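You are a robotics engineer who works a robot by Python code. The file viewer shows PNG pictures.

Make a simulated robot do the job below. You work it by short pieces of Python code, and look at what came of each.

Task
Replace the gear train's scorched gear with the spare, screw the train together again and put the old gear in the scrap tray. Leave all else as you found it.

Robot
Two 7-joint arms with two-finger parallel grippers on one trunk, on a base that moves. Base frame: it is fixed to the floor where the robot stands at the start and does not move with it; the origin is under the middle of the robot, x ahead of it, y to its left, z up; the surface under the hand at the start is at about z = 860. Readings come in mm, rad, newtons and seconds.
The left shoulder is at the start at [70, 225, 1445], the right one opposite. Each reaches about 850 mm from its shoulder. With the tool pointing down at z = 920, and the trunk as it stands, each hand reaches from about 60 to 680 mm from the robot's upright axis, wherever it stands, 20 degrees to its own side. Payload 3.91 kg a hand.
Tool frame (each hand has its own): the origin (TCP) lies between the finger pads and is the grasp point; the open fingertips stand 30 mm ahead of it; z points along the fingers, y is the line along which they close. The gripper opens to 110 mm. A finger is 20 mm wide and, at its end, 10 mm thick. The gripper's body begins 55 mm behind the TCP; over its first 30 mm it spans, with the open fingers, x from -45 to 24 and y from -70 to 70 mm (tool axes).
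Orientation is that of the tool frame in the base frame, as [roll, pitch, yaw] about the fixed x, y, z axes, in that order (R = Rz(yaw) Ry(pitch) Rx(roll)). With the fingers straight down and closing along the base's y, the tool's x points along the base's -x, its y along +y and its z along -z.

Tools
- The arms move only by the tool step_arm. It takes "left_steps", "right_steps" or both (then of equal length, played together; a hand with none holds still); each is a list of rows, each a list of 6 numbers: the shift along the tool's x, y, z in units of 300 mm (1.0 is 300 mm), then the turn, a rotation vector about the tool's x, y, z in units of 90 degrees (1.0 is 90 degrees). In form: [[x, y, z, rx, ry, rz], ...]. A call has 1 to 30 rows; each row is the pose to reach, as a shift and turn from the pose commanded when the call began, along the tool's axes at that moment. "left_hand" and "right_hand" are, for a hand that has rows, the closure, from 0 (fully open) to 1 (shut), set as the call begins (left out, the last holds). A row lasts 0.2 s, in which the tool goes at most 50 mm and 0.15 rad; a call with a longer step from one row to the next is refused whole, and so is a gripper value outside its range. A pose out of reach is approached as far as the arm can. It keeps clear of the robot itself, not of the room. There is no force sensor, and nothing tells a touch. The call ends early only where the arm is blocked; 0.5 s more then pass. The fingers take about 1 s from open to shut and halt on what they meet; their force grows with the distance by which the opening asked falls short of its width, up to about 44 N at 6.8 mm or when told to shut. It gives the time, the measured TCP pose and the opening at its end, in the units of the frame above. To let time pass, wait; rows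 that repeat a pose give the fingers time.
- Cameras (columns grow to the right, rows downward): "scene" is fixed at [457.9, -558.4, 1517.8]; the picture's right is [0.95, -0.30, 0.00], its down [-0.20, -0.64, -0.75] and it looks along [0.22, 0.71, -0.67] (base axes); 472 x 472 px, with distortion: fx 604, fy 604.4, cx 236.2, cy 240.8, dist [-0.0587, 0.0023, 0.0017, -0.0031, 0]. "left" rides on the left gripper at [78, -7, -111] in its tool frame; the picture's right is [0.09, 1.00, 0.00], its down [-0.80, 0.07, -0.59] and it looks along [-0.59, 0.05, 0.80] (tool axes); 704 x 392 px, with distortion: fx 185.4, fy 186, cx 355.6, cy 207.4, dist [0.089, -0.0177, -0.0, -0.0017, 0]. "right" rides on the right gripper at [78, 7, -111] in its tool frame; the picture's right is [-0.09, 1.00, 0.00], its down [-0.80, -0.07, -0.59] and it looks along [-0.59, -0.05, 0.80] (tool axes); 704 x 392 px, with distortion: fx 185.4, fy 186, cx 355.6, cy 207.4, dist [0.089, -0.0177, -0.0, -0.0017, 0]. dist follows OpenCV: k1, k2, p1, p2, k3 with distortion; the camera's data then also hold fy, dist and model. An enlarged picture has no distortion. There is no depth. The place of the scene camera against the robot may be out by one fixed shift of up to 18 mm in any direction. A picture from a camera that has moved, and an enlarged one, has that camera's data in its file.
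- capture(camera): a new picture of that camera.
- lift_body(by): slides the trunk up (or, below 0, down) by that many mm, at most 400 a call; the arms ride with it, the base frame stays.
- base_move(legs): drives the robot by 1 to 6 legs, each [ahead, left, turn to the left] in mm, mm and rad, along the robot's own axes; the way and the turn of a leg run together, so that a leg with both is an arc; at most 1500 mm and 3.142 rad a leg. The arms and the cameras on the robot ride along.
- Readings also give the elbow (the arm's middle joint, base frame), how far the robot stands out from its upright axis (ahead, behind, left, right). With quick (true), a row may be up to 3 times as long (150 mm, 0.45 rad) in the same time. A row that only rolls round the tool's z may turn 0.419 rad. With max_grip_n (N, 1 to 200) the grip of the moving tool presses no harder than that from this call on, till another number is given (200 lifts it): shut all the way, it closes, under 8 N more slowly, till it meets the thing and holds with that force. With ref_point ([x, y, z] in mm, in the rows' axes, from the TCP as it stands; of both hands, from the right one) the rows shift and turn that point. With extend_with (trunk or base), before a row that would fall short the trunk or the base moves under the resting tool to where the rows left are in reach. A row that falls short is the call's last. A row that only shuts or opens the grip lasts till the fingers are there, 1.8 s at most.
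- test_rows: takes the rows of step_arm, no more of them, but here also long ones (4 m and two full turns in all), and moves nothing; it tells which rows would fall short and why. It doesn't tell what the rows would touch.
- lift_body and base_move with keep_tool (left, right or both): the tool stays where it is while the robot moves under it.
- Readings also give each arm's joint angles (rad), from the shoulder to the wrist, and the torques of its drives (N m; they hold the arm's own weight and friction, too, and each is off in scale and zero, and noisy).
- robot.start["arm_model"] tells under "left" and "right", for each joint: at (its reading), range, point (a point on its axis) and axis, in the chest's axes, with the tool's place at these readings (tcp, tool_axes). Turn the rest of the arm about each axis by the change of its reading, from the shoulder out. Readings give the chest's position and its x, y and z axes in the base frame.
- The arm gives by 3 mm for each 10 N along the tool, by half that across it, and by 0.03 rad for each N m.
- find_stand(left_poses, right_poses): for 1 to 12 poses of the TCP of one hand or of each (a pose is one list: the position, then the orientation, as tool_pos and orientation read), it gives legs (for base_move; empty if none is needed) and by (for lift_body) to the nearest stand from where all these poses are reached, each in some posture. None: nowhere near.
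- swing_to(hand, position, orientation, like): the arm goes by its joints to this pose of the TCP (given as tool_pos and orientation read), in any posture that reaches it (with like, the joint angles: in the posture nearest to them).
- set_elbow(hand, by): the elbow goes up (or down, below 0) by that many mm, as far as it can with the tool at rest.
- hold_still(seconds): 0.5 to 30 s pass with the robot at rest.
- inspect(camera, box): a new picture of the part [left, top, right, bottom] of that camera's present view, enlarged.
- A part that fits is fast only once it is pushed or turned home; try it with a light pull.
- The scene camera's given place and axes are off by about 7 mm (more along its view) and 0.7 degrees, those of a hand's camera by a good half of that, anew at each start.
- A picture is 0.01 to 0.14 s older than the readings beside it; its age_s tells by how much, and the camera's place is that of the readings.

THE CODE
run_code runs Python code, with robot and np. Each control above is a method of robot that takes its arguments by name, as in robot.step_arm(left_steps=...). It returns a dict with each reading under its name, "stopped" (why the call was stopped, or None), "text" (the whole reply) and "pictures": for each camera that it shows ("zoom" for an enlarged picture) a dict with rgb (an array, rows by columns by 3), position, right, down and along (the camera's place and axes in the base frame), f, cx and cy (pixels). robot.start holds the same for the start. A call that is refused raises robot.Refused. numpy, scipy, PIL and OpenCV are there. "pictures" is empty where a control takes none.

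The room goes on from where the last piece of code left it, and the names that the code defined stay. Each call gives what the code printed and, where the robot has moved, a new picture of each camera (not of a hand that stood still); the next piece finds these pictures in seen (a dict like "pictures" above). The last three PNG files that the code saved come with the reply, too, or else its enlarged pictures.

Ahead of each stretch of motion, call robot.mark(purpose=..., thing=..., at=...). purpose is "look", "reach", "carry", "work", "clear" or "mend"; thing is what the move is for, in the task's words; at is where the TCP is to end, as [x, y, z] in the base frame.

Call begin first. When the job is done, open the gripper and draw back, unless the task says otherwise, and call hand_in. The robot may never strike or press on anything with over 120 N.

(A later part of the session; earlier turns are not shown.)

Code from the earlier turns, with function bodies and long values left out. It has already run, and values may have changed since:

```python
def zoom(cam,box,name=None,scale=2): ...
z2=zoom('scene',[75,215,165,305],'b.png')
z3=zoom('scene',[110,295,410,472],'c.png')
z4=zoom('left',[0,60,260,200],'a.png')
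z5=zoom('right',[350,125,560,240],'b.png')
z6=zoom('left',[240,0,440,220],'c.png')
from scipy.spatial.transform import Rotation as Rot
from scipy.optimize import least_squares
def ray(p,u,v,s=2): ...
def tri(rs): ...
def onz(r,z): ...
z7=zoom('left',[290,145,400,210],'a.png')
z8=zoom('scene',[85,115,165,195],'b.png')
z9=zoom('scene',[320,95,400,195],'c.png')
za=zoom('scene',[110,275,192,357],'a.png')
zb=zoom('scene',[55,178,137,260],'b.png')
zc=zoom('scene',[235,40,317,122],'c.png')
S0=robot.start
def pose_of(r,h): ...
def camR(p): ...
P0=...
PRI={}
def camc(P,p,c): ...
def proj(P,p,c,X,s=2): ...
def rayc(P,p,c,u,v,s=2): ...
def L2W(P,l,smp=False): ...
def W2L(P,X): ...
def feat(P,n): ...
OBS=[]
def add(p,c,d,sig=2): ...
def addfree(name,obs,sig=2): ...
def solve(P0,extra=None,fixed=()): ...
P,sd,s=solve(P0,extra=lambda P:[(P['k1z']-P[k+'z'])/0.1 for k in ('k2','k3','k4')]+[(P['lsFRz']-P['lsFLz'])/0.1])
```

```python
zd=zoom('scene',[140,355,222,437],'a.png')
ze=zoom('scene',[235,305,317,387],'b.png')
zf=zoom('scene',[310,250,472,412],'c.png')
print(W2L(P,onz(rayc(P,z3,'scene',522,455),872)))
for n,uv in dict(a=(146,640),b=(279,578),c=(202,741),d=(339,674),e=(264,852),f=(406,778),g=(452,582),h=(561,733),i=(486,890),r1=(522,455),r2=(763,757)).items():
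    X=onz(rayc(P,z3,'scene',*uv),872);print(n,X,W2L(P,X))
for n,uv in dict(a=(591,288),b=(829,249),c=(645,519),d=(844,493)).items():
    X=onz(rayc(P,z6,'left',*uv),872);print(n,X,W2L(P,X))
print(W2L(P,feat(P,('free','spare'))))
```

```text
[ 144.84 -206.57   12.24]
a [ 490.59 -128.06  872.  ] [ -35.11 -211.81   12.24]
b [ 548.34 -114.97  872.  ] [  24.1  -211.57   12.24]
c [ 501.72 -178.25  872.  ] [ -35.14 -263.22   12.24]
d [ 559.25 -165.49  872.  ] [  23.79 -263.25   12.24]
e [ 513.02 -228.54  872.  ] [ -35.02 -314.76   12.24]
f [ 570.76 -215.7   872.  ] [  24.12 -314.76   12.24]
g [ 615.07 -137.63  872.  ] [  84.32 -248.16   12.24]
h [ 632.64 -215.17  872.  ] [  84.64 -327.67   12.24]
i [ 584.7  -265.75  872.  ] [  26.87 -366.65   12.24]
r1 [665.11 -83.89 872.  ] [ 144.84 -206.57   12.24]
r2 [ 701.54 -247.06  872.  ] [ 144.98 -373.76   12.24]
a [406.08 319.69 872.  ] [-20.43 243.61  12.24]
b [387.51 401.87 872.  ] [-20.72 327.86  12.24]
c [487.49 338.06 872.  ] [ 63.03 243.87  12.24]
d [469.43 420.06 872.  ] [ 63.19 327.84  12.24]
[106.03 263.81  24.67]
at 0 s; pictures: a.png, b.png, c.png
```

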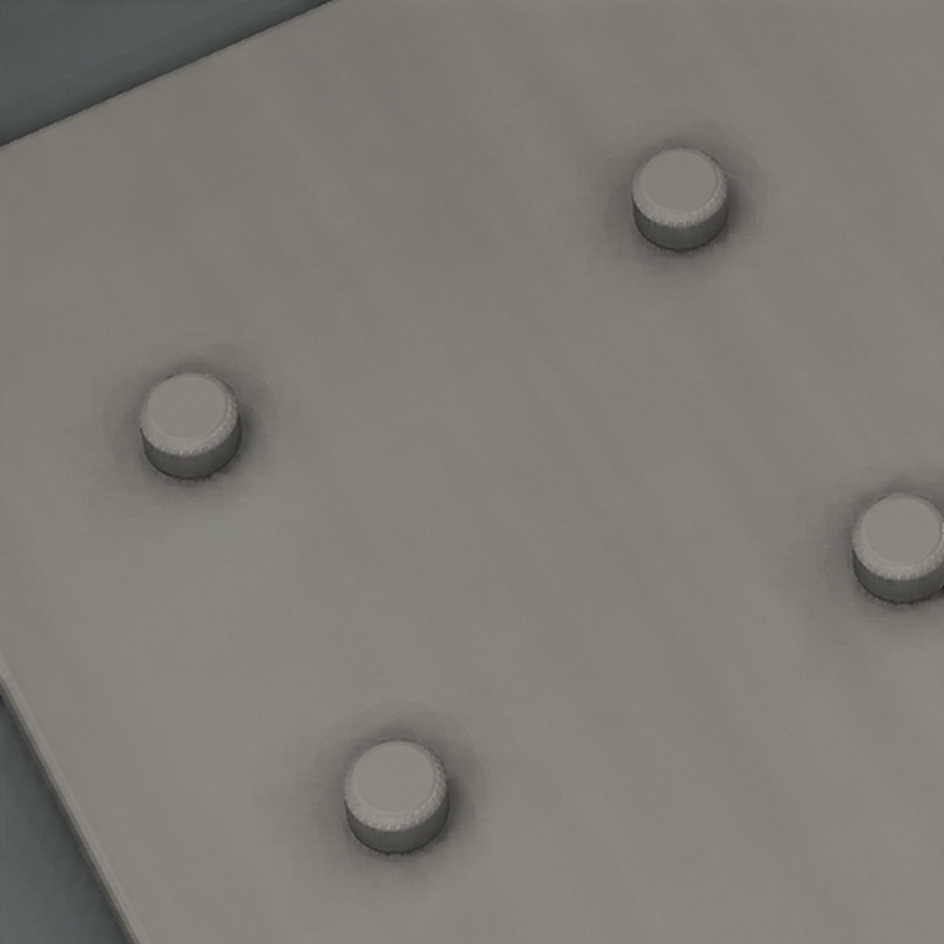

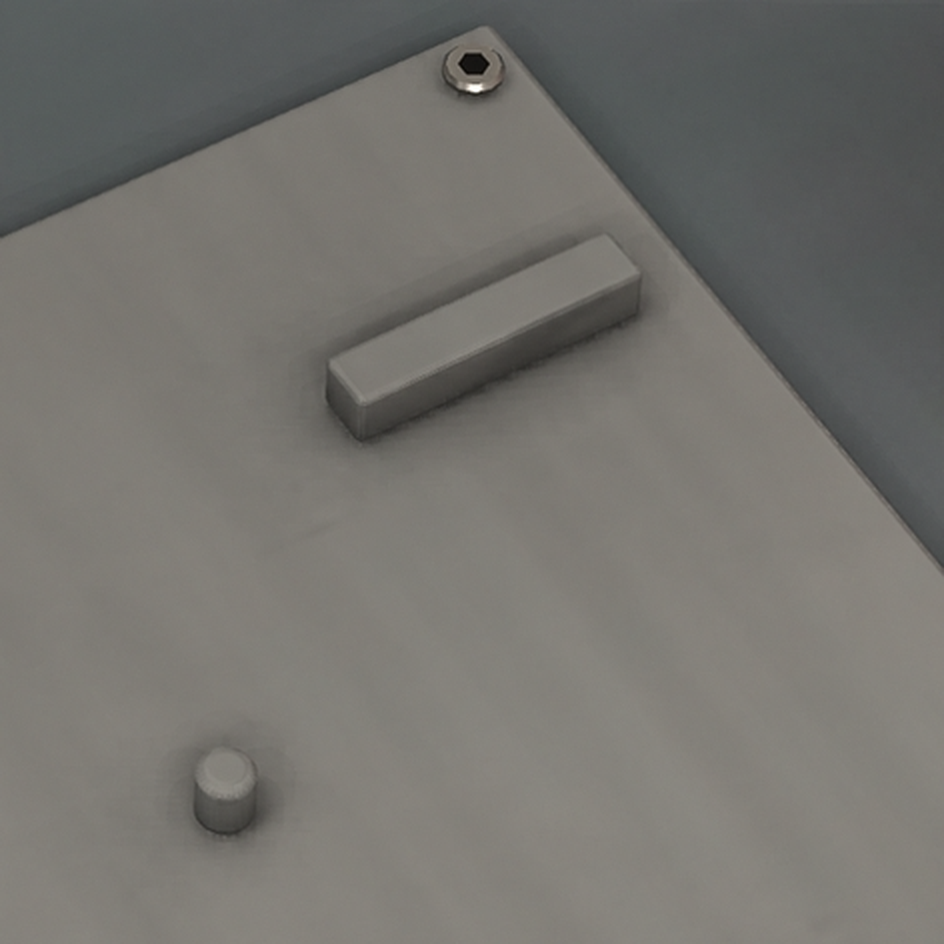

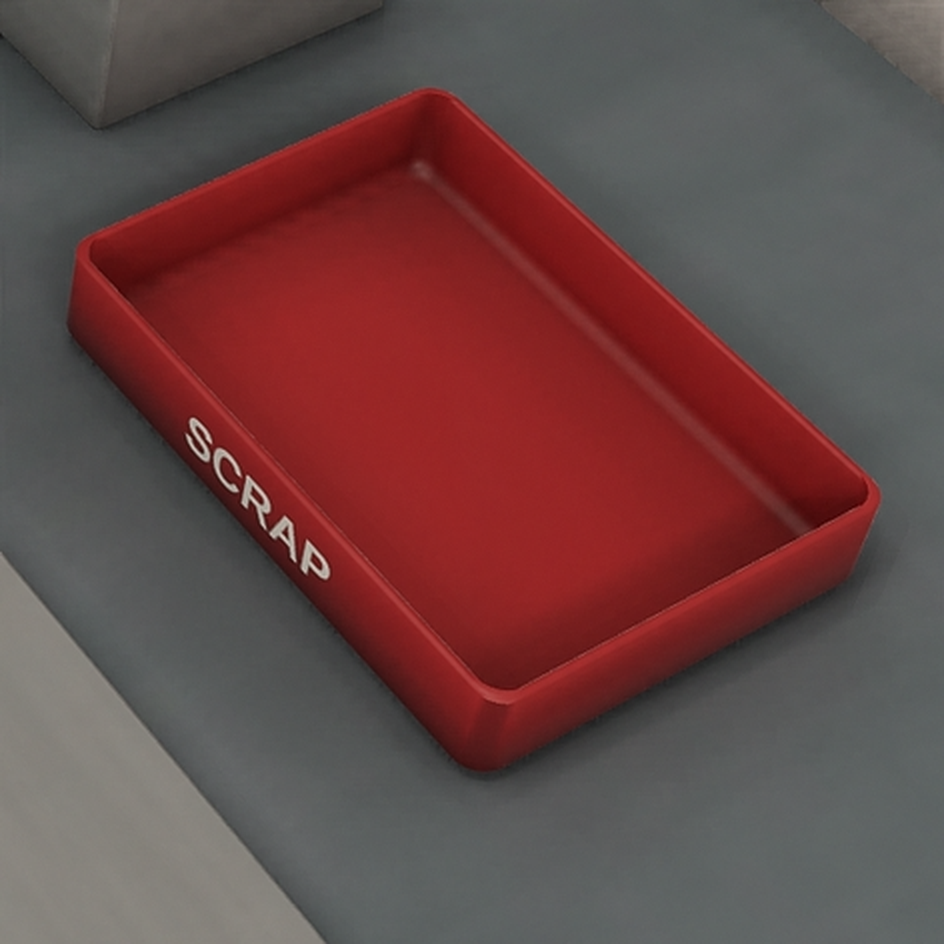

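```python
for uv in [(72,245),(432,82),(888,495),(492,712)]:
    X=onz(rayc(P,zf,'scene',*uv),886);print('rim',X,W2L(P,X))
for uv in [(62,332),(484,780),(858,582),(97,130),(382,5)]:
    X=onz(rayc(P,zf,'scene',*uv),860);print('foot',X,W2L(P,X))
def Rdown(yaw): # tool down; yaw=0: tool x -> -X, y -> +Y
    return Rot.from_euler('z',yaw).as_matrix()@np.diag([-1.,1,-1])
def eul(R): return list(Rot.from_matrix(R).as_euler('xyz'))
def PL(l,yaw): return [float(v) for v in list(L2W(P,l))+eul(Rdown(P['a']+yaw))]
h=np.pi/2
RP=[PL([0,107,120],0),PL([0,-107,120],0),PL([84,-248,40],0),PL([84,-328,40],0),PL([145,-290,45],h),PL([0,0,150],h),PL([-35,-212,40],h),PL([0,59,60],h),PL([275,-240,40],h)]
LP=[PL([0,-59,85],-h),PL([0,59,50],-h),PL([-20,244,35],-h),PL([106,264,35],-h),PL([-20,328,35],-h)]
r=robot.find_stand(left_poses=LP,right_poses=RP);print(r['text'])
r=robot.find_stand(left_poses=LP,right_poses=RP[:-1]);print(r['text'])
```

```text
rim [746.35 -46.52 886.  ] [ 232.25 -187.72   26.24]
rim [858.75 -20.73 886.  ] [ 347.57 -186.95   26.24]
rim [ 894.68 -174.37  886.  ] [ 349.29 -344.71   26.24]
rim [ 778.36 -201.15  886.  ] [ 229.94 -345.62   26.24]
foot [744.24 -51.58 860.  ] [ 229.09 -192.21    0.24]
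foot [ 781.36 -201.65  860.  ] [ 232.76 -346.76    0.24]
foot [ 891.62 -178.51  860.  ] [ 345.41 -348.09    0.24]
foot [781.57  11.81 860.  ] [ 279.29 -138.43    0.24]
foot [876.85  33.66 860.  ] [ 377.04 -137.78    0.24]
legs: [[300.0, 0.0, 0.0], [0.0, 0.0, 0.262]]
by: 0.0
legs: [[225.0, 75.0, 0.0]]
by: 0.0
at 0 s; pictures: scene
```

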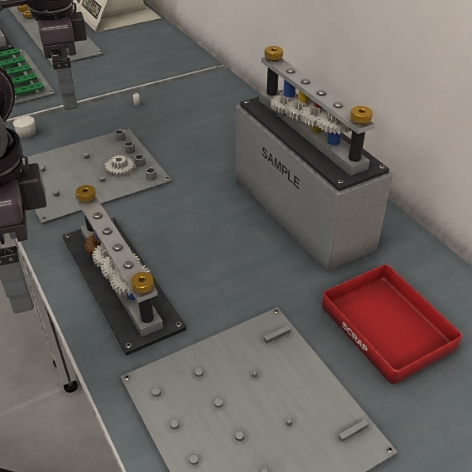

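```python
zg=zoom('right',[150,0,704,200],'a.png')
zh=zoom('scene',[0,220,150,472],'b.png')
AM=S0['arm_model']
def fk(hand,q):
    m=AM[hand];R=np.eye(3);t=np.zeros(3);pts=[];axs=[]
    for i in range(7):
        p=np.array(m['point'][i]);a=np.array(m['axis'][i]);a=a/np.linalg.norm(a)
        pts.append(R@p+t);axs.append(R@a)
        Ri=Rot.from_rotvec(a*(q[i]-m['at'][i])).as_matrix()
        t=R@(p-Ri@p)+t;R=R@Ri
    return R@np.array(m['tcp'])+t,R@np.array(m['tool_axes']).T,np.array(pts),np.array(axs)
def ik(hand,pos,R,q0,chest=np.array([4.6,2.6,1444.5]),head=0,w=0.02,marg=0.05):
    Rc=Rot.from_euler('z',head).as_matrix();p=Rc.T@(np.array(pos)-chest);Rt=Rc.T@R
    rg=np.array(AM[hand]['range']);lo=rg[:,0]+marg;hi=rg[:,1]-marg
    q0=np.clip(q0,lo+1e-3,hi-1e-3)
    def res(q):
        a,b,_,_=fk(hand,q)
        return np.r_[(a-p)/10,Rot.from_matrix(b@Rt.T).as_rotvec()*30,w*(q-q0)]
    s=least_squares(res,q0,bounds=(lo,hi))
    return s.x,np.linalg.norm(s.fun[:3])*10,np.linalg.norm(s.fun[3:6])/30
for hd in ('left','right'):
    q=np.array(S0[hd+'_joint angles']);print(fk(hd,q)[:3]); print(fk(hd,np.zeros(7))[2],fk(hd,np.zeros(7))[3],fk(hd,np.zeros(7))[0])
```

```text
(array([ 453.92,  380.27, -382.66]), array([[-1.  ,  0.  ,  0.01],
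       [ 0.  ,  1.  ,  0.  ],
       [-0.01,  0.  , -1.  ]]), array([[  65.5 ,  152.5 ,    0.7 ],
       [  65.5 ,  222.5 ,    0.8 ],
       [  98.01,  303.9 ,  -19.66],
       [ 191.94,  485.82,  -70.36],
       [ 458.58,  395.57, -119.56],
       [ 452.91,  379.78, -192.66],
       [ 453.24,  379.91, -247.66]]))
[[  65.5   152.5     0.7 ]
 [  65.48  222.5     0.81]
 [  65.71  222.65  -89.2 ]
 [  86.31  222.99 -299.11]
 [  67.19  223.48 -584.24]
 [  67.41  223.54 -659.24]
 [  67.59  223.68 -714.24]] [[ 0. -1. -0.]
 [ 1. -0.  0.]
 [-0. -0.  1.]
 [ 0. -1. -0.]
 [ 1. -0.  0.]
 [ 0. -1. -0.]
 [-0. -0.  1.]] [  68.    223.9  -849.24]
(array([ 366.37,  -48.08, -371.84]), array([[-1.  ,  0.  ,  0.01],
       [ 0.  ,  1.  ,  0.  ],
       [-0.01,  0.  , -1.  ]]), array([[  65.5 , -157.5 ,    0.1 ],
       [  65.5 , -227.5 ,   -0.  ],
       [  62.83, -229.74,  -89.9 ],
       [  73.61, -224.5 , -300.5 ],
       [ 305.42,  -83.8 , -210.41],
       [ 365.21,  -48.75, -181.84],
       [ 365.56,  -48.6 , -236.84]]))
[[  65.5  -157.5     0.1 ]
 [  65.5  -227.5    -0.  ]
 [  65.8  -227.4   -89.97]
 [  86.42 -226.99 -299.89]
 [  67.25 -226.49 -584.99]
 [  67.48 -226.4  -659.96]
 [  67.65 -226.35 -714.96]] [[ 0. -1. -0.]
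 [-1. -0. -0.]
 [ 0.  0. -1.]
 [ 0. -1. -0.]
 [-1.  0. -0.]
 [-0. -1. -0.]
 [ 0.  0. -1.]] [  68.08 -226.07 -849.96]
at 0 s; pictures: a.png, b.png
```

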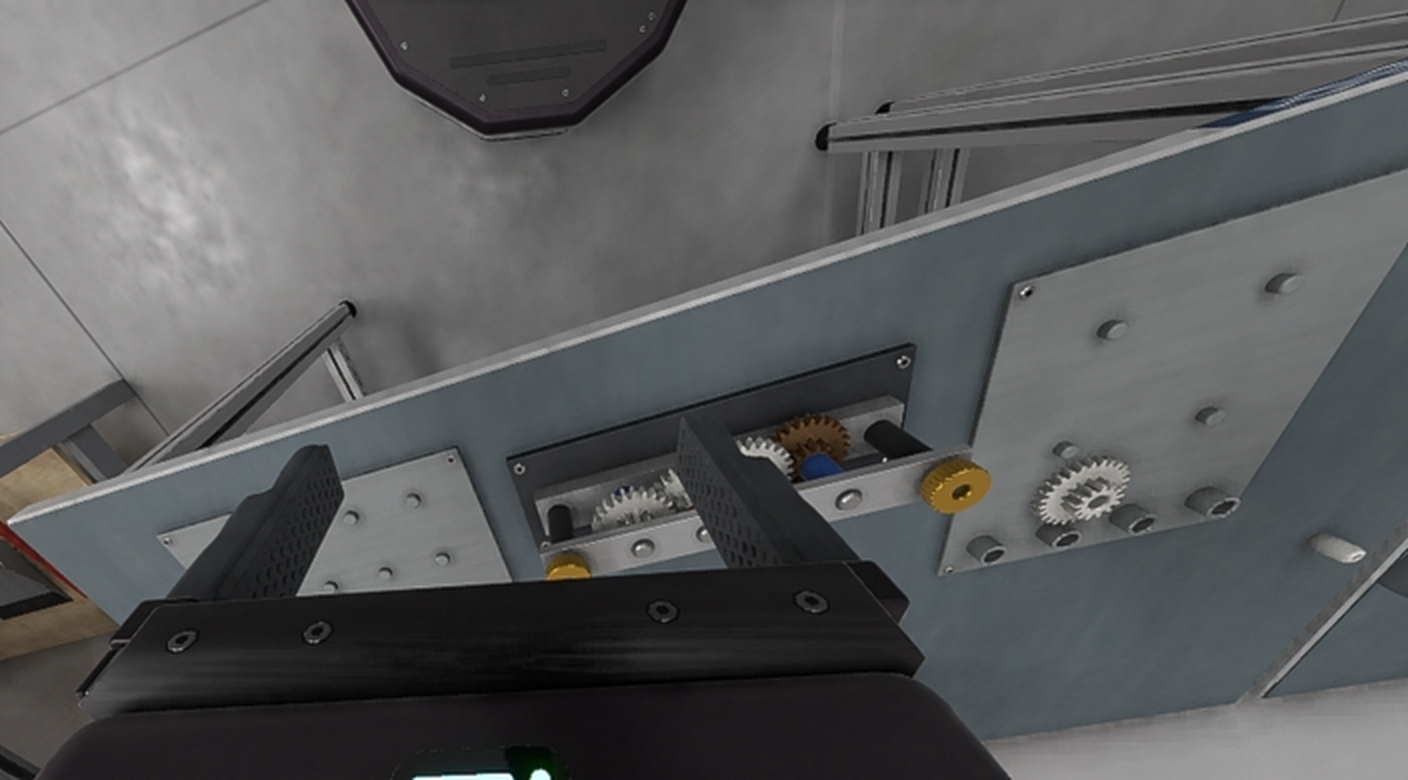

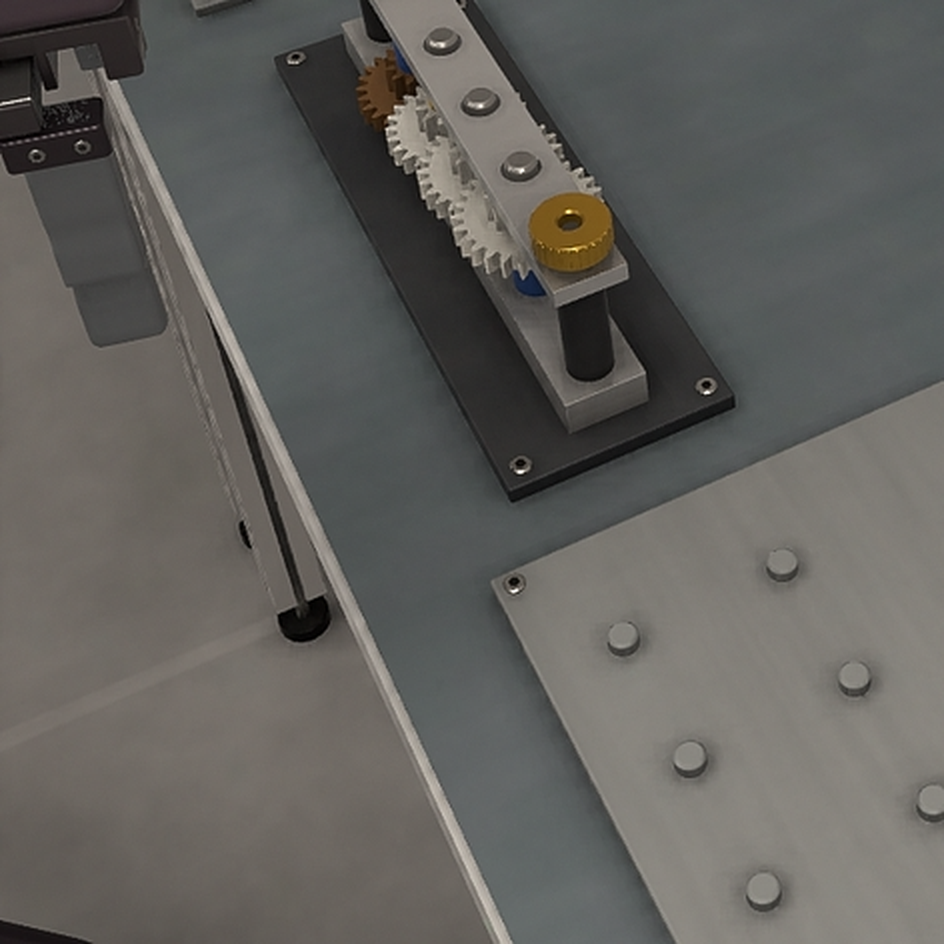

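```python
for uv in [(822,136),(350,308)]: print('leg',onz(rayc(P,zg,'right',*uv),10))
for uv in [(700,308),(1100,180)]: print('edge',W2L(P,onz(rayc(P,zg,'right',*uv),860)))
print('origin',W2L(P,[0,0,0]))
RT={'nutL':([0,107,118],None),'nutR':([0,-107,118],None),'nutLup':([0,107,160],None),'pegG':([84,-248,38],None),'pegH':([84,-328,38],None),'rail':([145,-290,40],h),'bridgeup':([0,0,150],h),'sp':([-35,-212,36],h),'g1':([0,59,55],h),'g1up':([0,59,140],h),'tray':([272,-250,36],h)}
LT={'g4':([0,-59,85],-h),'g4up':([0,-59,140],-h),'g1':([0,59,55],-h),'pa':([-20,244,35],-h),'spare':([106,264,35],-h),'pb':([-20,328,35],-h),'pd':([63,328,35],-h)}
def evalstand(bx,by,hd,dz,verbose=False):
    chest=np.array([bx+4.6,by+2.6,1444.5+dz]);out=[]
    for hand,T,q0 in (('right',RT,np.array([0.5,0.5,-0.5,1.5,0,-1.2,0])),('left',LT,np.array([0.5,0.5,-0.5,1.5,0,-1.2,0]))):
        for n,(l,y) in T.items():
            q,e,er=ik(hand,L2W(P,l),Rdown(P['a']+(y if y is not None else 0)),q0,chest,hd)
            if verbose: print(hand,n,q,round(e,1),round(er,3))
            if e>1 or er>0.01: out.append((hand[0],n,round(e),round(er,2)))
    return out
for bx,by,hd,dz in [(0,0,0,-150),(100,0,0.22,-100),(100,0,0.22,-200),(150,0,0.22,-100),(150,0,0.22,-150),(150,0,0.22,-200),(130,0,0,-200),(170,0,0.22,-150)]:
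    print(bx,by,hd,dz,evalstand(bx,by,hd,dz))
```

```text
leg [300.07 543.62  10.  ]
leg [ 512.95 -407.53   10.  ]
edge [-105.39    9.05    0.24]
edge [-105.84  216.89    0.24]
origin [-486.21   19.67 -859.76]
0 0 0 -150 [('r', 'nutL', 36, np.float64(0.05)), ('r', 'nutR', 11, np.float64(0.03)), ('r', 'nutLup', 34, np.float64(0.1)), ('r', 'bridgeup', 17, np.float64(0.05)), ('r', 'g1', 8, np.float64(0.02)), ('r', 'g1up', 8, np.float64(0.03)), ('r', 'tray', 80, np.float64(0.15)), ('l', 'g4up', 24, np.float64(0.08))]
100 0 0.22 -100 [('r', 'nutR', 3, np.float64(0.01)), ('r', 'nutLup', 11, np.float64(0.04)), ('r', 'bridgeup', 15, np.float64(0.06)), ('r', 'g1up', 7, np.float64(0.03)), ('l', 'g4up', 7, np.float64(0.03))]
100 0 0.22 -200 [('r', 'nutL', 38, np.float64(0.13)), ('r', 'nutR', 46, np.float64(0.18)), ('r', 'nutLup', 56, np.float64(0.19)), ('r', 'pegG', 9, np.float64(0.03)), ('r', 'pegH', 8, np.float64(0.03)), ('r', 'bridgeup', 58, np.float64(0.22)), ('r', 'sp', 8, np.float64(0.03)), ('r', 'g1', 14, np.float64(0.05)), ('r', 'g1up', 51, np.float64(0.19)), ('l', 'g4', 28, np.float64(0.1)), ('l', 'g4up', 51, np.float64(0.19)), ('l', 'g1', 19, np.float64(0.07)), ('l', 'pa', 8, np.float64(0.03)), ('l', 'spare', 5, np.float64(0.02)), ('l', 'pb', 9, np.float64(0.04)), ('l', 'pd', 8, np.float64(0.03))]
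150 0 0.22 -100 [('r', 'nutR', 2, np.float64(0.01)), ('r', 'nutLup', 15, np.float64(0.05)), ('r', 'bridgeup', 17, np.float64(0.06)), ('r', 'g1up', 10, np.float64(0.04)), ('l', 'g4up', 11, np.float64(0.04))]
150 0 0.22 -150 [('r', 'nutL', 19, np.float64(0.06)), ('r', 'nutR', 23, np.float64(0.09)), ('r', 'nutLup', 37, np.float64(0.13)), ('r', 'bridgeup', 38, np.float64(0.15)), ('r', 'g1up', 32, np.float64(0.12)), ('l', 'g4', 9, np.float64(0.03)), ('l', 'g4up', 33, np.float64(0.12))]
150 0 0.22 -200 [('r', 'nutL', 41, np.float64(0.14)), ('r', 'nutR', 44, np.float64(0.17)), ('r', 'nutLup', 59, np.float64(0.21)), ('r', 'pegG', 12, np.float64(0.04)), ('r', 'pegH', 11, np.float64(0.04)), ('r', 'rail', 9, np.float64(0.03)), ('r', 'bridgeup', 59, np.float64(0.23)), ('r', 'sp', 2, np.float64(0.01)), ('r', 'g1', 17, np.float64(0.06)), ('r', 'g1up', 53, np.float64(0.2)), ('l', 'g4', 31, np.float64(0.12)), ('l', 'g4up', 54, np.float64(0.21)), ('l', 'g1', 17, np.float64(0.07)), ('l', 'pa', 4, np.float64(0.01)), ('l', 'spare', 9, np.float64(0.03)), ('l', 'pb', 7, np.float64(0.03)), ('l', 'pd', 10, np.float64(0.04))]
130 0 0 -200 [('r', 'nutL', 31, np.float64(0.11)), ('r', 'nutR', 46, np.float64(0.18)), ('r', 'nutLup', 48, np.float64(0.18)), ('r', 'pegG', 7, np.float64(0.02)), ('r', 'pegH', 6, np.float64(0.02)), ('r', 'bridgeup', 56, np.float64(0.21)), ('r', 'sp', 10, np.float64(0.04)), ('r', 'g1', 10, np.float64(0.03)), ('r', 'g1up', 48, np.float64(0.17)), ('l', 'g4', 31, np.float64(0.12)), ('l', 'g4up', 55, np.float64(0.21)), ('l', 'g1', 15, np.float64(0.06)), ('l', 'spare', 10, np.float64(0.04)), ('l', 'pb', 5, np.float64(0.02)), ('l', 'pd', 10, np.float64(0.04))]
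170 0 0.22 -150 [('r', 'nutL', 20, np.float64(0.07)), ('r', 'nutR', 21, np.float64(0.08)), ('r', 'nutLup', 38, np.float64(0.14)), ('r', 'bridgeup', 38, np.float64(0.15)), ('r', 'g1up', 33, np.float64(0.12)), ('l', 'g4', 10, np.float64(0.04)), ('l', 'g4up', 33, np.float64(0.13))]
at 0 s; pictures: none, as the robot has not moved
```

```python
for lx,ly,dz in [(-340,0,0),(-340,0,-40),(-320,0,0),(-320,0,-40),(-340,-30,-40),(-360,0,-50)]:
    b=L2W(P,[lx,ly,0]);print(lx,ly,b[:2],dz,evalstand(b[0],b[1],0.22,dz))
b=L2W(P,[-330,0,0]);evalstand(b[0],b[1],0.22,-30,True)
```

```text
-340 0 [147.    12.53] 0 []
-340 0 [147.    12.53] -40 []
-320 0 [166.52  16.87] 0 []
-320 0 [166.52  16.87] -40 []
-340 -30 [153.51 -16.75] -40 []
-360 0 [127.47   8.19] -50 []
right nutL [ 0.14 -0.1  -1.01  1.59  0.37 -1.76  0.65] 0.0 0.0
right nutR [-0.23  0.22 -0.54  2.06  0.34 -1.76  0.24] 0.0 0.0
right nutLup [ 0.18 -0.1  -1.02  1.68  0.35 -1.88  0.69] 0.0 0.0
right pegG [-0.12 -0.01  0.06  1.67  0.04 -1.55 -0.1 ] 0.0 0.0
right pegH [-0.07 -0.02  0.3   1.63 -0.05 -1.55 -0.25] 0.0 0.0
right rail [ 0.45  0.59 -0.5   1.2  -1.37 -0.85  0.02] 0.0 0.0
right bridgeup [-0.11  0.   -0.64  1.95 -0.21 -1.87 -0.74] 0.0 0.0
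right sp [-0.44  0.05  0.1   1.93 -0.9  -1.46 -0.75] 0.0 0.0
right g1 [ 0.01 -0.03 -0.75  1.57 -0.39 -1.6  -0.43] 0.0 0.0
right g1up [-0.01 -0.07 -0.75  1.79 -0.24 -1.84 -0.59] 0.0 0.0
right tray [ 0.71  0.18 -0.16  0.6  -0.75 -1.21 -0.85] 0.0 0.0
left g4 [-0.01 -0.04 -0.74  1.65 -0.34 -1.68 -0.5 ] 0.0 0.0
left g4up [-0.02 -0.08 -0.74  1.79 -0.25 -1.84 -0.59] 0.0 0.0
left g1 [-0.21  0.09 -0.44  1.81 -0.48 -1.59 -0.65] 0.0 0.0
left pa [-0.28  0.11  0.21  1.8  -1.42 -1.41 -0.33] 0.0 0.0
left spare [ 0.05  0.06  0.23  1.47 -0.99 -1.52 -0.82] 0.0 0.0
left pb [ 0.05  1.11 -0.67  1.81 -1.07 -0.58  0.25] 0.0 0.0
left pd [ 0.01  0.14  0.4   1.48 -1.42 -1.44 -0.56] 0.0 0.0
at 0 s; pictures: none, as the robot has not moved
```

```python
def emu(l,yaw,lx=-325,ly=0):
    return [float(l[0]-lx),float(l[1]-ly),float(l[2]+860)]+[float(v) for v in eul(Rdown(yaw))]
for lx in (-330,-310):
  for hand,T in (('right',RT),('left',LT)):
    for n,(l,y) in T.items():
        ys=[y] if y is not None else [0,-2.4,2.8]
        o=[]
        for yy in ys:
            r=robot.find_stand(**{hand+'_poses':[emu(l,yy,lx)]});o.append((r.get('legs'),r.get('by')))
        print(lx,hand,n,o)
```

```text
-330 right nutL [([], 0.0), ([], 0.0), ([], 0.0)]
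-330 right nutR [([], 0.0), ([], 0.0), ([], 0.0)]
-330 right nutLup [([], 0.0), ([], 0.0), ([], 0.0)]
-330 right pegG [([], 0.0), ([], 0.0), ([], 0.0)]
-330 right pegH [([], 0.0), ([], 0.0), ([], 0.0)]
-330 right rail [([], -100.0)]
-330 right bridgeup [([], 0.0)]
-330 right sp [([], 0.0)]
-330 right g1 [([], 0.0)]
-330 right g1up [([], 0.0)]
-330 right tray [([[75.0, 0.0, 0.0]], -100.0)]
-330 left g4 [([[75.0, 0.0, 0.0]], 0.0)]
-330 left g4up [([[75.0, -75.0, 0.0]], 0.0)]
-330 left g1 [([], 0.0)]
-330 left pa [([], 0.0)]
-330 left spare [([], 0.0)]
-330 left pb [([], 0.0)]
-330 left pd [([], 0.0)]
-310 right nutL [([], 0.0), ([], 0.0), ([], 0.0)]
-310 right nutR [([], 0.0), ([], 0.0), ([], 0.0)]
-310 right nutLup [([], 0.0), ([], 0.0), ([], 0.0)]
-310 right pegG [([], 0.0), ([], 0.0), ([], 0.0)]
-310 right pegH [([], 0.0), ([], 0.0), ([], 0.0)]
-310 right rail [([], 0.0)]
-310 right bridgeup [([], 0.0)]
-310 right sp [([], 0.0)]
-310 right g1 [([], 0.0)]
-310 right g1up [([], 0.0)]
-310 right tray [([[75.0, 0.0, 0.0]], -100.0)]
-310 left g4 [([[75.0, 0.0, 0.0]], 0.0)]
-310 left g4up [([[75.0, -75.0, 0.0]], 0.0)]
-310 left g1 [([], 0.0)]
-310 left pa [([], 0.0)]
-310 left spare [([], 0.0)]
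-310 left pb [([], 0.0)]
-310 left pd [([], 0.0)]
at 0 s; pictures: scene
```

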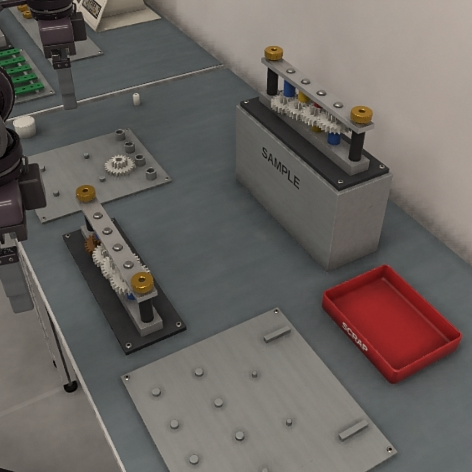

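```python
for lx,ly in ((-330,0),(-315,0),(-300,0),(-315,-30)):
  for n,l,ys in (('tray',[272,-255,36],[0,0.5,1.0,h]),('trayup',[272,-255,80],[0,0.5,1.0,h]),('rail',[145,-290,40],[h,-h]),('railup',[145,-290,90],[h,-h])):
        o=[]
        for yy in ys:
            r=robot.find_stand(right_poses=[emu(l,yy,lx,ly)]);o.append((r.get('legs'),r.get('by')))
        print(lx,ly,n,o)
```

```text
-330 0 tray [([[75.0, 0.0, 0.0]], -100.0), ([[75.0, 0.0, 0.0]], -100.0), ([[75.0, 0.0, 0.0]], -100.0), ([[75.0, 0.0, 0.0]], -100.0)]
-330 0 trayup [([[75.0, 0.0, 0.0]], -100.0), ([[75.0, 0.0, 0.0]], -100.0), ([[75.0, 0.0, 0.0]], -100.0), ([[75.0, 0.0, 0.0]], -100.0)]
-330 0 rail [([], -100.0), ([], -100.0)]
-330 0 railup [([], 0.0), ([], 0.0)]
-315 0 tray [([[75.0, 0.0, 0.0]], -100.0), ([[75.0, 0.0, 0.0]], -100.0), ([[75.0, 0.0, 0.0]], -100.0), ([[75.0, 0.0, 0.0]], -100.0)]
-315 0 trayup [([], -200.0), ([], -200.0), ([], -200.0), ([], -200.0)]
-315 0 rail [([], 0.0), ([], 0.0)]
-315 0 railup [([], 0.0), ([], 0.0)]
-300 0 tray [([], -200.0), ([], -200.0), ([], -200.0), ([], -200.0)]
-300 0 trayup [([[75.0, 0.0, 0.0]], 0.0), ([[75.0, 0.0, 0.0]], 0.0), ([[75.0, 0.0, 0.0]], 0.0), ([[75.0, 0.0, 0.0]], 0.0)]
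-300 0 rail [([], 0.0), ([], 0.0)]
-300 0 railup [([], 0.0), ([], 0.0)]
-315 -30 tray [([[75.0, 0.0, 0.0]], -100.0), ([[75.0, 0.0, 0.0]], -100.0), ([[75.0, 0.0, 0.0]], -100.0), ([[75.0, 0.0, 0.0]], -100.0)]
-315 -30 trayup [([], -200.0), ([], -200.0), ([], -200.0), ([], -200.0)]
-315 -30 rail [([], 0.0), ([], 0.0)]
-315 -30 railup [([], 0.0), ([], 0.0)]
at 0 s; pictures: scene
```

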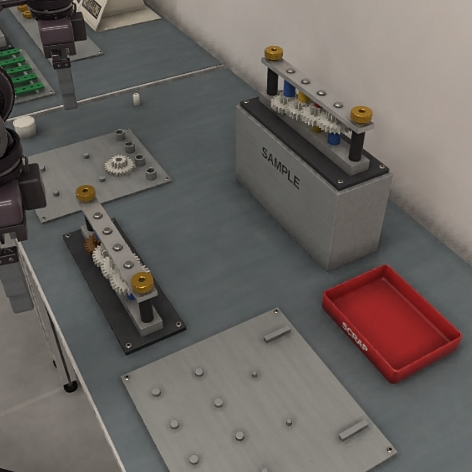

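```python
def rows_to(C,poses):
    p0,R0=C;rows=[]
    for p,R in poses:
        rows.append([float(v) for v in np.r_[R0.T@(np.array(p)-p0)/300,Rot.from_matrix(R0.T@R).as_rotvec()/h]])
    return rows
C0=pose_of(S0,'right')
for lx in (-330,-315,-300):
  for n,l,y in (('tray',[272,-255,36],h),('tray',[272,-255,36],0),('rail',[145,-290,40],h)):
    e=emu(l,y,lx)
    r=robot.test_rows(right_steps=rows_to(C0,[(np.array(e[:3])+[0,0,60],Rdown(y)),(e[:3],Rdown(y))]))
    print(lx,n,y,r['text'])
```

```text
-330 tray 1.5707963267948966 right hand would fall short: row 1, 2 (row 1: the arm would meet the robot's body; short by 332.0 mm and 1.571 rad; another posture of the arm reaches the last pose; with extend_with the robot looks for a place from which the rows are in reach)
-330 tray 0 every row is in reach
-330 rail 1.5707963267948966 right hand would fall short: row 1, 2 (row 1: the arm would meet the robot's body; short by 289.0 mm and 1.571 rad; another posture of the arm reaches the last pose; with extend_with the robot looks for a place from which the rows are in reach)
-315 tray 1.5707963267948966 right hand would fall short: row 1, 2 (row 1: the arm would meet the robot's body; short by 322.0 mm and 1.571 rad; another posture of the arm reaches the last pose; with extend_with the robot looks for a place from which the rows are in reach)
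-315 tray 0 every row is in reach
-315 rail 1.5707963267948966 right hand would fall short: row 1, 2 (row 1: the arm would meet the robot's body; short by 284.0 mm and 1.571 rad; another posture of the arm reaches the last pose; with extend_with the robot looks for a place from which the rows are in reach)
-300 tray 1.5707963267948966 right hand would fall short: row 1, 2 (row 1: the arm would meet the robot's body; short by 312.0 mm and 1.571 rad; another posture of the arm reaches the last pose; with extend_with the robot looks for a place from which the rows are in reach)
-300 tray 0 every row is in reach
-300 rail 1.5707963267948966 right hand would fall short: row 1, 2 (row 1: the arm would meet the robot's body; short by 280.0 mm and 1.571 rad; another posture of the arm reaches the last pose; with extend_with the robot looks for a place from which the rows are in reach)
at 0 s; pictures: scene
```

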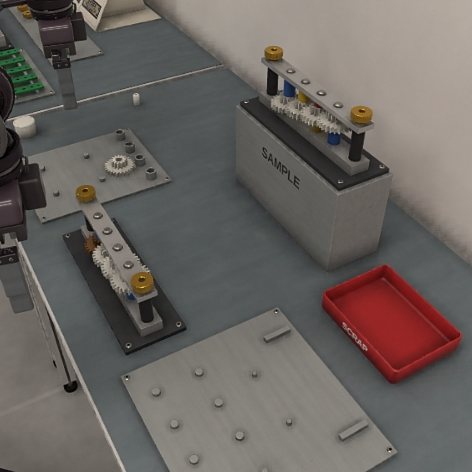

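```python
for lx in (-330,):
  for n,l in (('nutR',[0,-107,118]),('nutL',[0,107,118])):
    e=np.array(emu(l,0,lx)[:3])
    for seq in ([0,-0.5,-1,-1.5,-2,-2.3,-2.6,-2.9,-3.2],[0,0.4,0.8,1.2,1.6,2,2.4,2.8,3.0,3.2,3.4,3.6,3.8]):
        r=robot.test_rows(right_steps=rows_to(C0,[(e,Rdown(y)) for y in seq]))
        print(lx,n,seq,r['text'])
for n,l,y in (('tray',[272,-255,36],h),('rail',[145,-290,40],h),('bridge',[0,0,110],h),('g1',[0,59,55],h)):
    e=np.array(emu(l,y,-330)[:3])
    r=robot.test_rows(right_steps=rows_to(C0,[(e,Rdown(0)),(e,Rdown(y)),(e+[0,0,60],Rdown(y)),(e+[0,0,100],Rdown(y))]))
    print(n,y,r['text'])
```

```text
-330 nutR [0, -0.5, -1, -1.5, -2, -2.3, -2.6, -2.9, -3.2] right hand would fall short: row 9 (row 9: the arm would meet the robot's body; short by 0.0 mm and 2.653 rad; another posture of the arm reaches the last pose; with extend_with the robot looks for a place from which the rows are in reach)
-330 nutR [0, 0.4, 0.8, 1.2, 1.6, 2, 2.4, 2.8, 3.0, 3.2, 3.4, 3.6, 3.8] right hand would fall short: row 3, 4, 5, 6, 7, 8, 9, 10 (row 3: the arm would meet the robot's body; short by 0.0 mm and 0.332 rad; another posture of the arm reaches the last pose; with extend_with the robot looks for a place from which the rows are in reach)
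-330 nutL [0, -0.5, -1, -1.5, -2, -2.3, -2.6, -2.9, -3.2] right hand would fall short: row 8, 9 (row 8: the arm would meet the robot's body; short by 0.0 mm and 0.192 rad; another posture of the arm reaches the last pose; with extend_with the robot looks for a place from which the rows are in reach)
-330 nutL [0, 0.4, 0.8, 1.2, 1.6, 2, 2.4, 2.8, 3.0, 3.2, 3.4, 3.6, 3.8] right hand would fall short: row 4, 5, 6, 7, 8, 9, 10, 11, 12 (row 4: the arm would meet the robot's body; short by 0.0 mm and 0.314 rad; another posture of the arm reaches the last pose; with extend_with the robot looks for a place from which the rows are in reach)
tray 1.5707963267948966 every row is in reach
rail 1.5707963267948966 every row is in reach
bridge 1.5707963267948966 right hand would fall short: row 2, 3, 4 (row 2: the arm would meet the robot's body; short by 0.0 mm and 0.768 rad; another posture of the arm reaches the last pose; with extend_with the robot looks for a place from which the rows are in reach)
g1 1.5707963267948966 right hand would fall short: row 3 (row 3: the arm would meet the robot's body; short by 15.0 mm and 0.0 rad; another posture of the arm reaches the last pose; with extend_with the robot looks for a place from which the rows are in reach)
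at 0 s; pictures: scene
```

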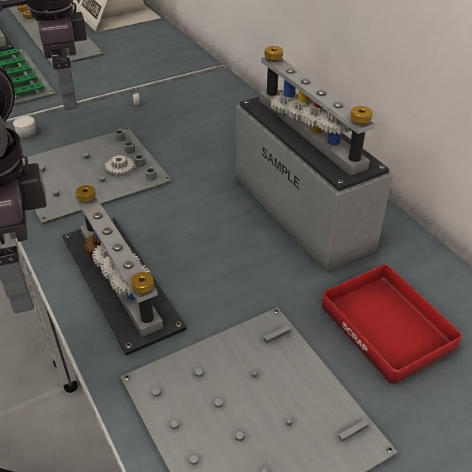

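```python
def ik_el(hand,pos,R,q2,q0,chest,head):
    Rc=Rot.from_euler('z',head).as_matrix();p=Rc.T@(np.array(pos)-chest);Rt=Rc.T@R
    def res(q):
        a,b,_,_=fk(hand,q)
        return np.r_[(a-p)/10,Rot.from_matrix(b@Rt.T).as_rotvec()*30,10*(q[1]-q2)]
    s=least_squares(res,q0)
    return s.x,np.linalg.norm(s.fun),fk(hand,s.x)[2][3]
chest=np.array([4.6,2.6,1444.5])
for n,l,y in (('nutR',[0,-107,118],0),('nutL',[0,107,118],0),('bridgeup',[0,0,140],h)):
    q=np.array([0,0.1,-0.7,1.9,0.3,-1.7,0.3])
    for q2 in (0,0.3,0.6,0.9,1.2,1.5):
        q,e,el=ik_el('right',emu(l,0,-330)[:3],Rdown(y),q2,q,chest,0)
        print(n,q,round(e,3),el+chest)
```

```text
nutR [-0.31  0.   -0.22  1.96 -0.61 -1.69  0.82] 0.0 [  -0.59 -220.09 1152.35]
nutR [-0.05  0.3  -0.82  1.9   1.16 -1.76 -0.31] 0.0 [  70.97 -299.14 1153.19]
nutR [ 0.6   0.48 -1.6   1.74  2.03 -2.23 -0.53] 1.251 [ 224.84 -345.96 1216.97]
nutR [ 0.6   0.51 -1.6   1.78  2.03 -2.23 -0.52] 4.083 [ 222.41 -354.82 1220.24]
nutR [ 0.6   0.55 -1.6   1.82  2.03 -2.23 -0.52] 6.917 [ 219.98 -363.35 1223.74]
nutR [ 0.6   0.58 -1.6   1.85  2.04 -2.23 -0.52] 9.754 [ 217.56 -371.63 1227.49]
nutL [ 0.1  -0.09 -0.97  1.54  0.26 -1.68  0.72] 0.963 [ 111.35 -180.9  1149.99]
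nutL [ 0.09 -0.06 -1.    1.58  0.27 -1.67  0.73] 3.782 [ 108.92 -191.19 1148.31]
nutL [ 0.08 -0.02 -1.02  1.62  0.28 -1.66  0.74] 6.597 [ 106.73 -201.83 1147.01]
nutL [ 0.08  0.02 -1.04  1.66  0.28 -1.65  0.76] 9.409 [ 104.72 -212.86 1146.12]
nutL [ 0.07  0.06 -1.06  1.7   0.27 -1.64  0.79] 12.217 [ 102.82 -224.37 1145.67]
nutL [ 0.07  0.1  -1.08  1.74  0.25 -1.62  0.83] 15.019 [ 101.   -236.49 1145.7 ]
bridgeup [-0.13 -0.   -0.58  1.86 -0.38 -1.76 -0.62] 0.0 [  48.41 -213.44 1144.88]
bridgeup [ 0.53  0.21 -1.51  1.66  1.71 -2.12 -1.81] 0.95 [ 223.29 -267.88 1189.44]
bridgeup [ 0.53  0.25 -1.51  1.71  1.69 -2.12 -1.78] 3.765 [ 220.85 -278.41 1189.98]
bridgeup [ 0.52  0.28 -1.5   1.76  1.68 -2.11 -1.77] 6.585 [ 218.52 -288.41 1190.91]
bridgeup [ 0.52  0.31 -1.5   1.8   1.67 -2.1  -1.75] 9.41 [ 216.13 -298.01 1192.11]
bridgeup [ 0.51  0.35 -1.5   1.85  1.66 -2.09 -1.73] 12.239 [ 213.69 -307.28 1193.57]
at 0 s; pictures: none, as the robot has not moved
```

```python
rng=np.random.default_rng(0)
def manifold(hand,pos,R,chest=chest,head=0,n=60):
    rg=np.array(AM[hand]['range']);out=[]
    for i in range(n):
        q0=rng.uniform([-0.5,-0.3,-2,0.5,-1.4,-2,-2],[1.6,1.8,0.8,2.3,1.4,0.5,2])
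        q,e,er=ik(hand,pos,R,q0,chest,head,w=0.005,marg=0.02)
        if e<0.5 and er<0.005: out.append(np.r_[q,fk(hand,q)[2][3]+chest])
    out=np.array(sorted(out,key=lambda a:a[-1]))
    keep=[]
    for o in out:
        if all(np.abs(o[:6]-k[:6]).max()>0.2 for k in keep): keep.append(o)
    return np.array(keep)
for n,l,y in (('nutR',[0,-107,118],0),('nutL',[0,107,118],0),('rail',[145,-290,40],h),('tray',[272,-255,36],h),('sp',[-35,-212,36],h)):
    print(n);print(manifold('right',emu(l,0,-330)[:3],Rdown(y),n=40))
```

```text
nutR
[[  -0.29   -0.07   -0.14    1.93   -0.88   -1.71    0.99    5.17 -200.03 1152.03]
 [  -0.17    0.25   -0.66    1.95    0.76   -1.7    -0.06   36.66 -286.02 1152.07]
 [  -0.11    0.28   -0.75    1.92    0.99   -1.73   -0.2    54.78 -293.38 1152.19]
 [  -0.31    0.01   -0.23    1.96   -0.58   -1.68    0.79   -1.03 -222.35 1152.43]
 [  -0.23    0.21   -0.57    1.97    0.49   -1.68    0.11   20.63 -277.09 1152.61]
 [  -0.26    0.18   -0.5     1.98    0.29   -1.67    0.24   11.17 -269.21 1153.06]
 [  -0.31    0.08   -0.33    1.98   -0.24   -1.67    0.58   -1.75 -243.19 1153.17]
 [  -0.03    0.31   -0.84    1.89    1.2    -1.76   -0.33   75.31 -300.66 1153.63]
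 [   0.08    0.35   -0.97    1.85    1.45   -1.83   -0.46  104.63 -311.17 1158.6 ]
 [   0.78    0.63   -1.37    1.85   -1.45   -0.68    2.68  252.73 -384.37 1266.78]
 [   1.26    0.57   -1.95    1.9    -1.13   -0.42    2.86  317.44 -371.51 1356.79]]
nutL
[[   0.08   -0.11   -0.9     1.54    0.01   -1.68    0.9   108.01 -176.61 1150.22]
 [   0.07   -0.12   -0.84    1.53   -0.24   -1.68    1.09  106.05 -172.96 1150.59]
 [   0.1    -0.1    -0.96    1.53    0.24   -1.68    0.73  111.89 -177.5  1150.6 ]
 [   0.07   -0.15   -0.78    1.51   -0.47   -1.68    1.26  106.44 -167.15 1151.73]
 [   0.13   -0.11   -1.03    1.5     0.53   -1.68    0.51  119.15 -174.79 1152.17]
 [   0.16   -0.12   -1.08    1.47    0.76   -1.69    0.33  126.19 -169.8  1154.35]
 [   0.19   -0.15   -1.13    1.42    1.01   -1.7     0.13  135.39 -161.28 1158.04]
 [   0.24   -0.2    -1.18    1.34    1.32   -1.73   -0.13  148.13 -147.81 1164.61]
 [   0.94   -0.09   -1.56    1.29   -1.45   -0.62    2.9   310.25 -179.3  1269.53]
 [   1.5    -0.3    -2.23    1.44   -0.93    0.02   -2.95  350.61 -121.26 1413.97]]
rail
[[   0.11    0.02    0.16    1.35   -0.03   -1.46   -1.7   123.7  -234.61 1148.86]
 [   0.12   -0.      0.15    1.34    0.18   -1.46   -1.89  125.92 -227.23 1149.12]
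 [   0.13   -0.02    0.13    1.33    0.38   -1.45   -2.08  130.99 -219.77 1150.15]
 [   0.14    0.11    0.18    1.29   -0.63   -1.43   -1.14  133.04 -262.35 1152.94]
 [   0.24    0.28    0.03    1.18   -1.09   -1.28   -0.59  158.08 -307.1  1169.05]
 [   0.33    0.44   -0.25    1.13   -1.23   -1.05   -0.28  178.8  -347.94 1192.67]
 [   0.53   -0.37    0.74    1.12    1.24   -0.92    2.98  228.11 -128.05 1207.81]
 [   0.45    0.57   -0.56    1.12   -1.23   -0.82   -0.08  198.31 -378.6  1220.2 ]
 [   0.56    0.65   -0.8     1.13   -1.2    -0.66    0.05  213.5  -394.91 1242.25]
 [   0.67    0.7    -1.03    1.15   -1.16   -0.53    0.15  227.81 -405.18 1262.85]
 [   0.79    0.73   -1.26    1.17   -1.11   -0.4     0.25  242.52 -411.43 1283.74]
 [   0.92    0.75   -1.48    1.19   -1.05   -0.29    0.34  257.32 -413.82 1304.42]
 [   1.17    0.71   -1.94    1.24   -0.89   -0.09    0.55  287.61 -407.35 1345.68]]
tray
[[   0.64    0.04    0.04    0.6    -0.03   -1.25   -1.6   266.83 -237.64 1217.56]
 [   0.66    0.09   -0.03    0.57   -0.28   -1.23   -1.34  270.78 -252.23 1222.35]
 [   0.73    0.15   -0.15    0.48   -0.52   -1.15   -1.08  283.28 -265.57 1236.49]
 [   0.86    0.18   -0.36    0.29   -0.72   -0.97   -0.83  307.3  -270.12 1265.45]
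 [   0.99    0.13   -0.52    0.05   -0.76   -0.8    -0.77  329.73 -254.27 1295.86]
 [   1.12    0.06   -2.46    0.23   -0.75    0.64    0.67  333.91 -230.97 1300.51]
 [   1.14    0.02    2.53    0.29    0.72    0.63    2.32  336.51 -243.37 1306.47]]
sp
[[  -0.42    0.18   -0.      1.83   -0.81   -1.35   -0.7   -30.53 -277.98 1166.24]
 [  -0.37   -0.28   -0.02    1.79    1.08   -1.26   -2.72  -13.81 -141.01 1168.29]
 [  -0.47    0.1    -0.      1.87   -0.46   -1.38   -1.07  -46.86 -253.79 1169.08]
 [  -0.49   -0.01   -0.08    1.88    0.27   -1.38   -1.77  -53.15 -219.62 1170.36]
 [  -0.49    0.06   -0.02    1.88   -0.23   -1.39   -1.29  -52.44 -242.54 1170.56]
 [  -0.5     0.03   -0.05    1.88    0.01   -1.39   -1.52  -54.74 -231.77 1171.12]
 [  -0.26    0.46   -0.22    1.78   -1.17   -1.17   -0.08   20.12 -353.33 1177.33]
 [  -0.15    0.62   -0.42    1.78   -1.18   -1.04    0.13   52.98 -393.11 1195.94]
 [   0.01    0.76   -0.66    1.79   -1.14   -0.92    0.29   87.76 -422.73 1218.84]
 [   0.2     0.86   -0.93    1.8    -1.08   -0.82    0.43  122.89 -442.   1243.37]
 [   0.42    0.92   -1.22    1.81   -1.02   -0.73    0.54  156.8  -452.11 1267.79]
 [   0.6     0.94   -1.45    1.81   -0.96   -0.66    0.62  182.29 -454.73 1286.5 ]
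 [   0.94    0.9    -1.87    1.83   -0.84   -0.56    0.77  228.29 -448.69 1320.96]
 [   1.33    0.7    -2.41    1.85   -0.62   -0.41    1.02  297.32 -408.84 1374.49]]
at 0 s; pictures: none, as the robot has not moved
```

```python
CL0=pose_of(S0,'left')
def t2(lp):
    rp=[(np.array([380,-380,1050.]),Rdown(0))]*len(lp)
    return robot.test_rows(left_steps=rows_to(CL0,lp),right_steps=rows_to(C0,rp))['text']
for n,l in (('nutR mirrored',[0,107,118]),('nutL mirrored',[0,-107,118])):
    e=np.array(emu(l,0,-330)[:3])
    for seq in ([0,0.5,1,1.5,2,2.3,2.6,2.9],[0,-0.4,-0.8,-1.2,-1.6,-2,-2.4,-2.8,-3.0,-3.2,-3.6,-4,-4.4,-4.8,-5.2]):
        print(n,seq,t2([CL0]+[(e,Rdown(y)) for y in seq]))
print('gears')
for l in ([0,-59,85],[0,59,55]):
    e=np.array(emu(l,0,-330)[:3])
    print(t2([CL0,(e+[0,0,70],Rdown(-h)),(e,Rdown(-h)),(e+[0,0,70],Rdown(-h)),(np.array(emu([-20,328,120],0,-330)[:3]),Rdown(-h)),(np.array(emu([-20,328,34],0,-330)[:3]),Rdown(-h)),(np.array(emu([106,264,34],0,-330)[:3]),Rdown(-h))]))
```

```text
nutR mirrored [0, 0.5, 1, 1.5, 2, 2.3, 2.6, 2.9] left hand would fall short: row 3, 4, 5, 6, 7, 8, 9 (row 3: joint 5, 7 at its end (1 is at the shoulder); short by 3.0 mm and 0.14 rad; another posture of the arm reaches the last pose; with extend_with the robot looks for a place from which the rows are in reach)
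right hand would fall short: row 1, 2, 3, 4, 5, 6, 7, 8, 9 (row 1: the arm would meet the robot's body; short by 301.0 mm and 0.0 rad; another posture of the arm reaches the last pose; with extend_with the robot looks for a place from which the rows are in reach)
nutR mirrored [0, -0.4, -0.8, -1.2, -1.6, -2, -2.4, -2.8, -3.0, -3.2, -3.6, -4, -4.4, -4.8, -5.2] left hand would fall short: row 11, 12, 13, 14, 15, 16 (row 11: joint 5, 7 at its end (1 is at the shoulder); short by 2.0 mm and 2.723 rad; another posture of the arm reaches the last pose; with extend_with the robot looks for a place from which the rows are in reach)
right hand would fall short: row 1, 2, 3, 4, 5, 6, 7, 8, 9, 10, 11, 12, 13, 14, 15, 16 (row 1: the arm would meet the robot's body; short by 301.0 mm and 0.0 rad; another posture of the arm reaches the last pose; with extend_with the robot looks for a place from which the rows are in reach)
nutL mirrored [0, 0.5, 1, 1.5, 2, 2.3, 2.6, 2.9] left hand would fall short: row 2, 3, 4, 5, 6, 7, 8, 9 (row 2: the arm would meet the other arm; short by 134.0 mm and 0.0 rad; the last pose is in reach with the trunk moved by -350.0 mm; with extend_with the robot looks for a place from which the rows are in reach)
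right hand would fall short: row 1, 2 (row 1: the arm would meet the robot's body; short by 301.0 mm and 0.0 rad; another posture of the arm reaches the last pose; with extend_with the robot looks for a place from which the rows are in reach)
nutL mirrored [0, -0.4, -0.8, -1.2, -1.6, -2, -2.4, -2.8, -3.0, -3.2, -3.6, -4, -4.4, -4.8, -5.2] left hand would fall short: row 2, 11, 12, 13, 14, 15, 16 (row 2: the arm would meet the other arm; short by 134.0 mm and 0.0 rad; the last pose is in reach with the trunk moved by -350.0 mm; with extend_with the robot looks for a place from which the rows are in reach)
right hand would fall short: row 1, 2 (row 1: the arm would meet the robot's body; short by 301.0 mm and 0.0 rad; another posture of the arm reaches the last pose; with extend_with the robot looks for a place from which the rows are in reach)
gears
left hand would fall short: row 2 (row 2: the arm would meet the other arm; short by 74.0 mm and 0.244 rad; another posture of the arm reaches the last pose; with extend_with the robot looks for a place from which the rows are in reach)
right hand would fall short: row 1, 2 (row 1: the arm would meet the robot's body; short by 301.0 mm and 0.0 rad; another posture of the arm reaches the last pose; with extend_with the robot looks for a place from which the rows are in reach)
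right hand would fall short: row 1, 2, 3, 4, 5, 6, 7 (row 1: the arm would meet the robot's body; short by 301.0 mm and 0.0 rad; another posture of the arm reaches the last pose; with extend_with the robot looks for a place from which the rows are in reach)
at 0 s; pictures: scene
```

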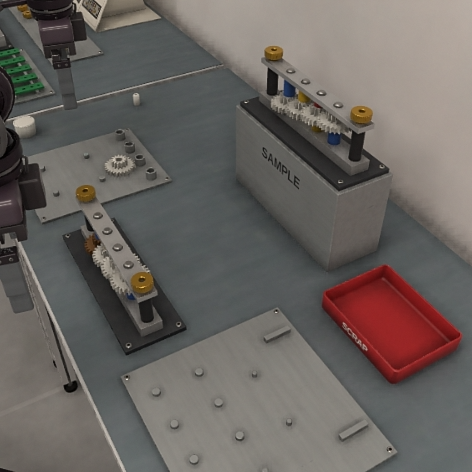

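```python
robot.mark(purpose='reach',thing='thumb nut of the gear train',at=[535,55,1071])
r=robot.base_move(legs=[[164,0,0.219]])
print(r['text']);last=r
```

```text
t: 2.2
left_tool_pos: [530.5, 493.0, 1056.3]
left_orientation: [-3.14, -0.004, -2.921]
left_grip_width: 109.9
left_joint angles: [1.005, 1.126, -1.208, 1.545, -1.407, -0.229, 1.929]
left_joint torques: [9.72, 8.03, 8.41, 1.9, 0.01, -0.19, -0.01]
left_elbow: [248.1, 538.2, 1376.2]
right_tool_pos: [539.7, 56.3, 1069.6]
right_orientation: [-3.138, -0.004, -2.922]
right_grip_width: 110.2
right_joint angles: [-0.03, 0.024, -0.543, 1.997, 0.014, -1.957, 0.531]
right_joint torques: [8.82, -4.0, -0.67, 11.07, 0.14, -0.09, 0.0]
right_elbow: [288.9, -180.6, 1143.5]
trunk travel left (down, up): [-940.0, 0.0]
robot x, y, heading: [163.3, 17.6, 0.22]
stands out: [520.0, 265.0, 559.0, 291.0]
chest position: [168.8, 21.3, 1444.5]
chest axes: [[0.9758, 0.2186, -0.0046], [-0.2186, 0.9758, -0.0019], [0.0041, 0.0028, 1.0]]
at 2 s; pictures: scene, right, left
```

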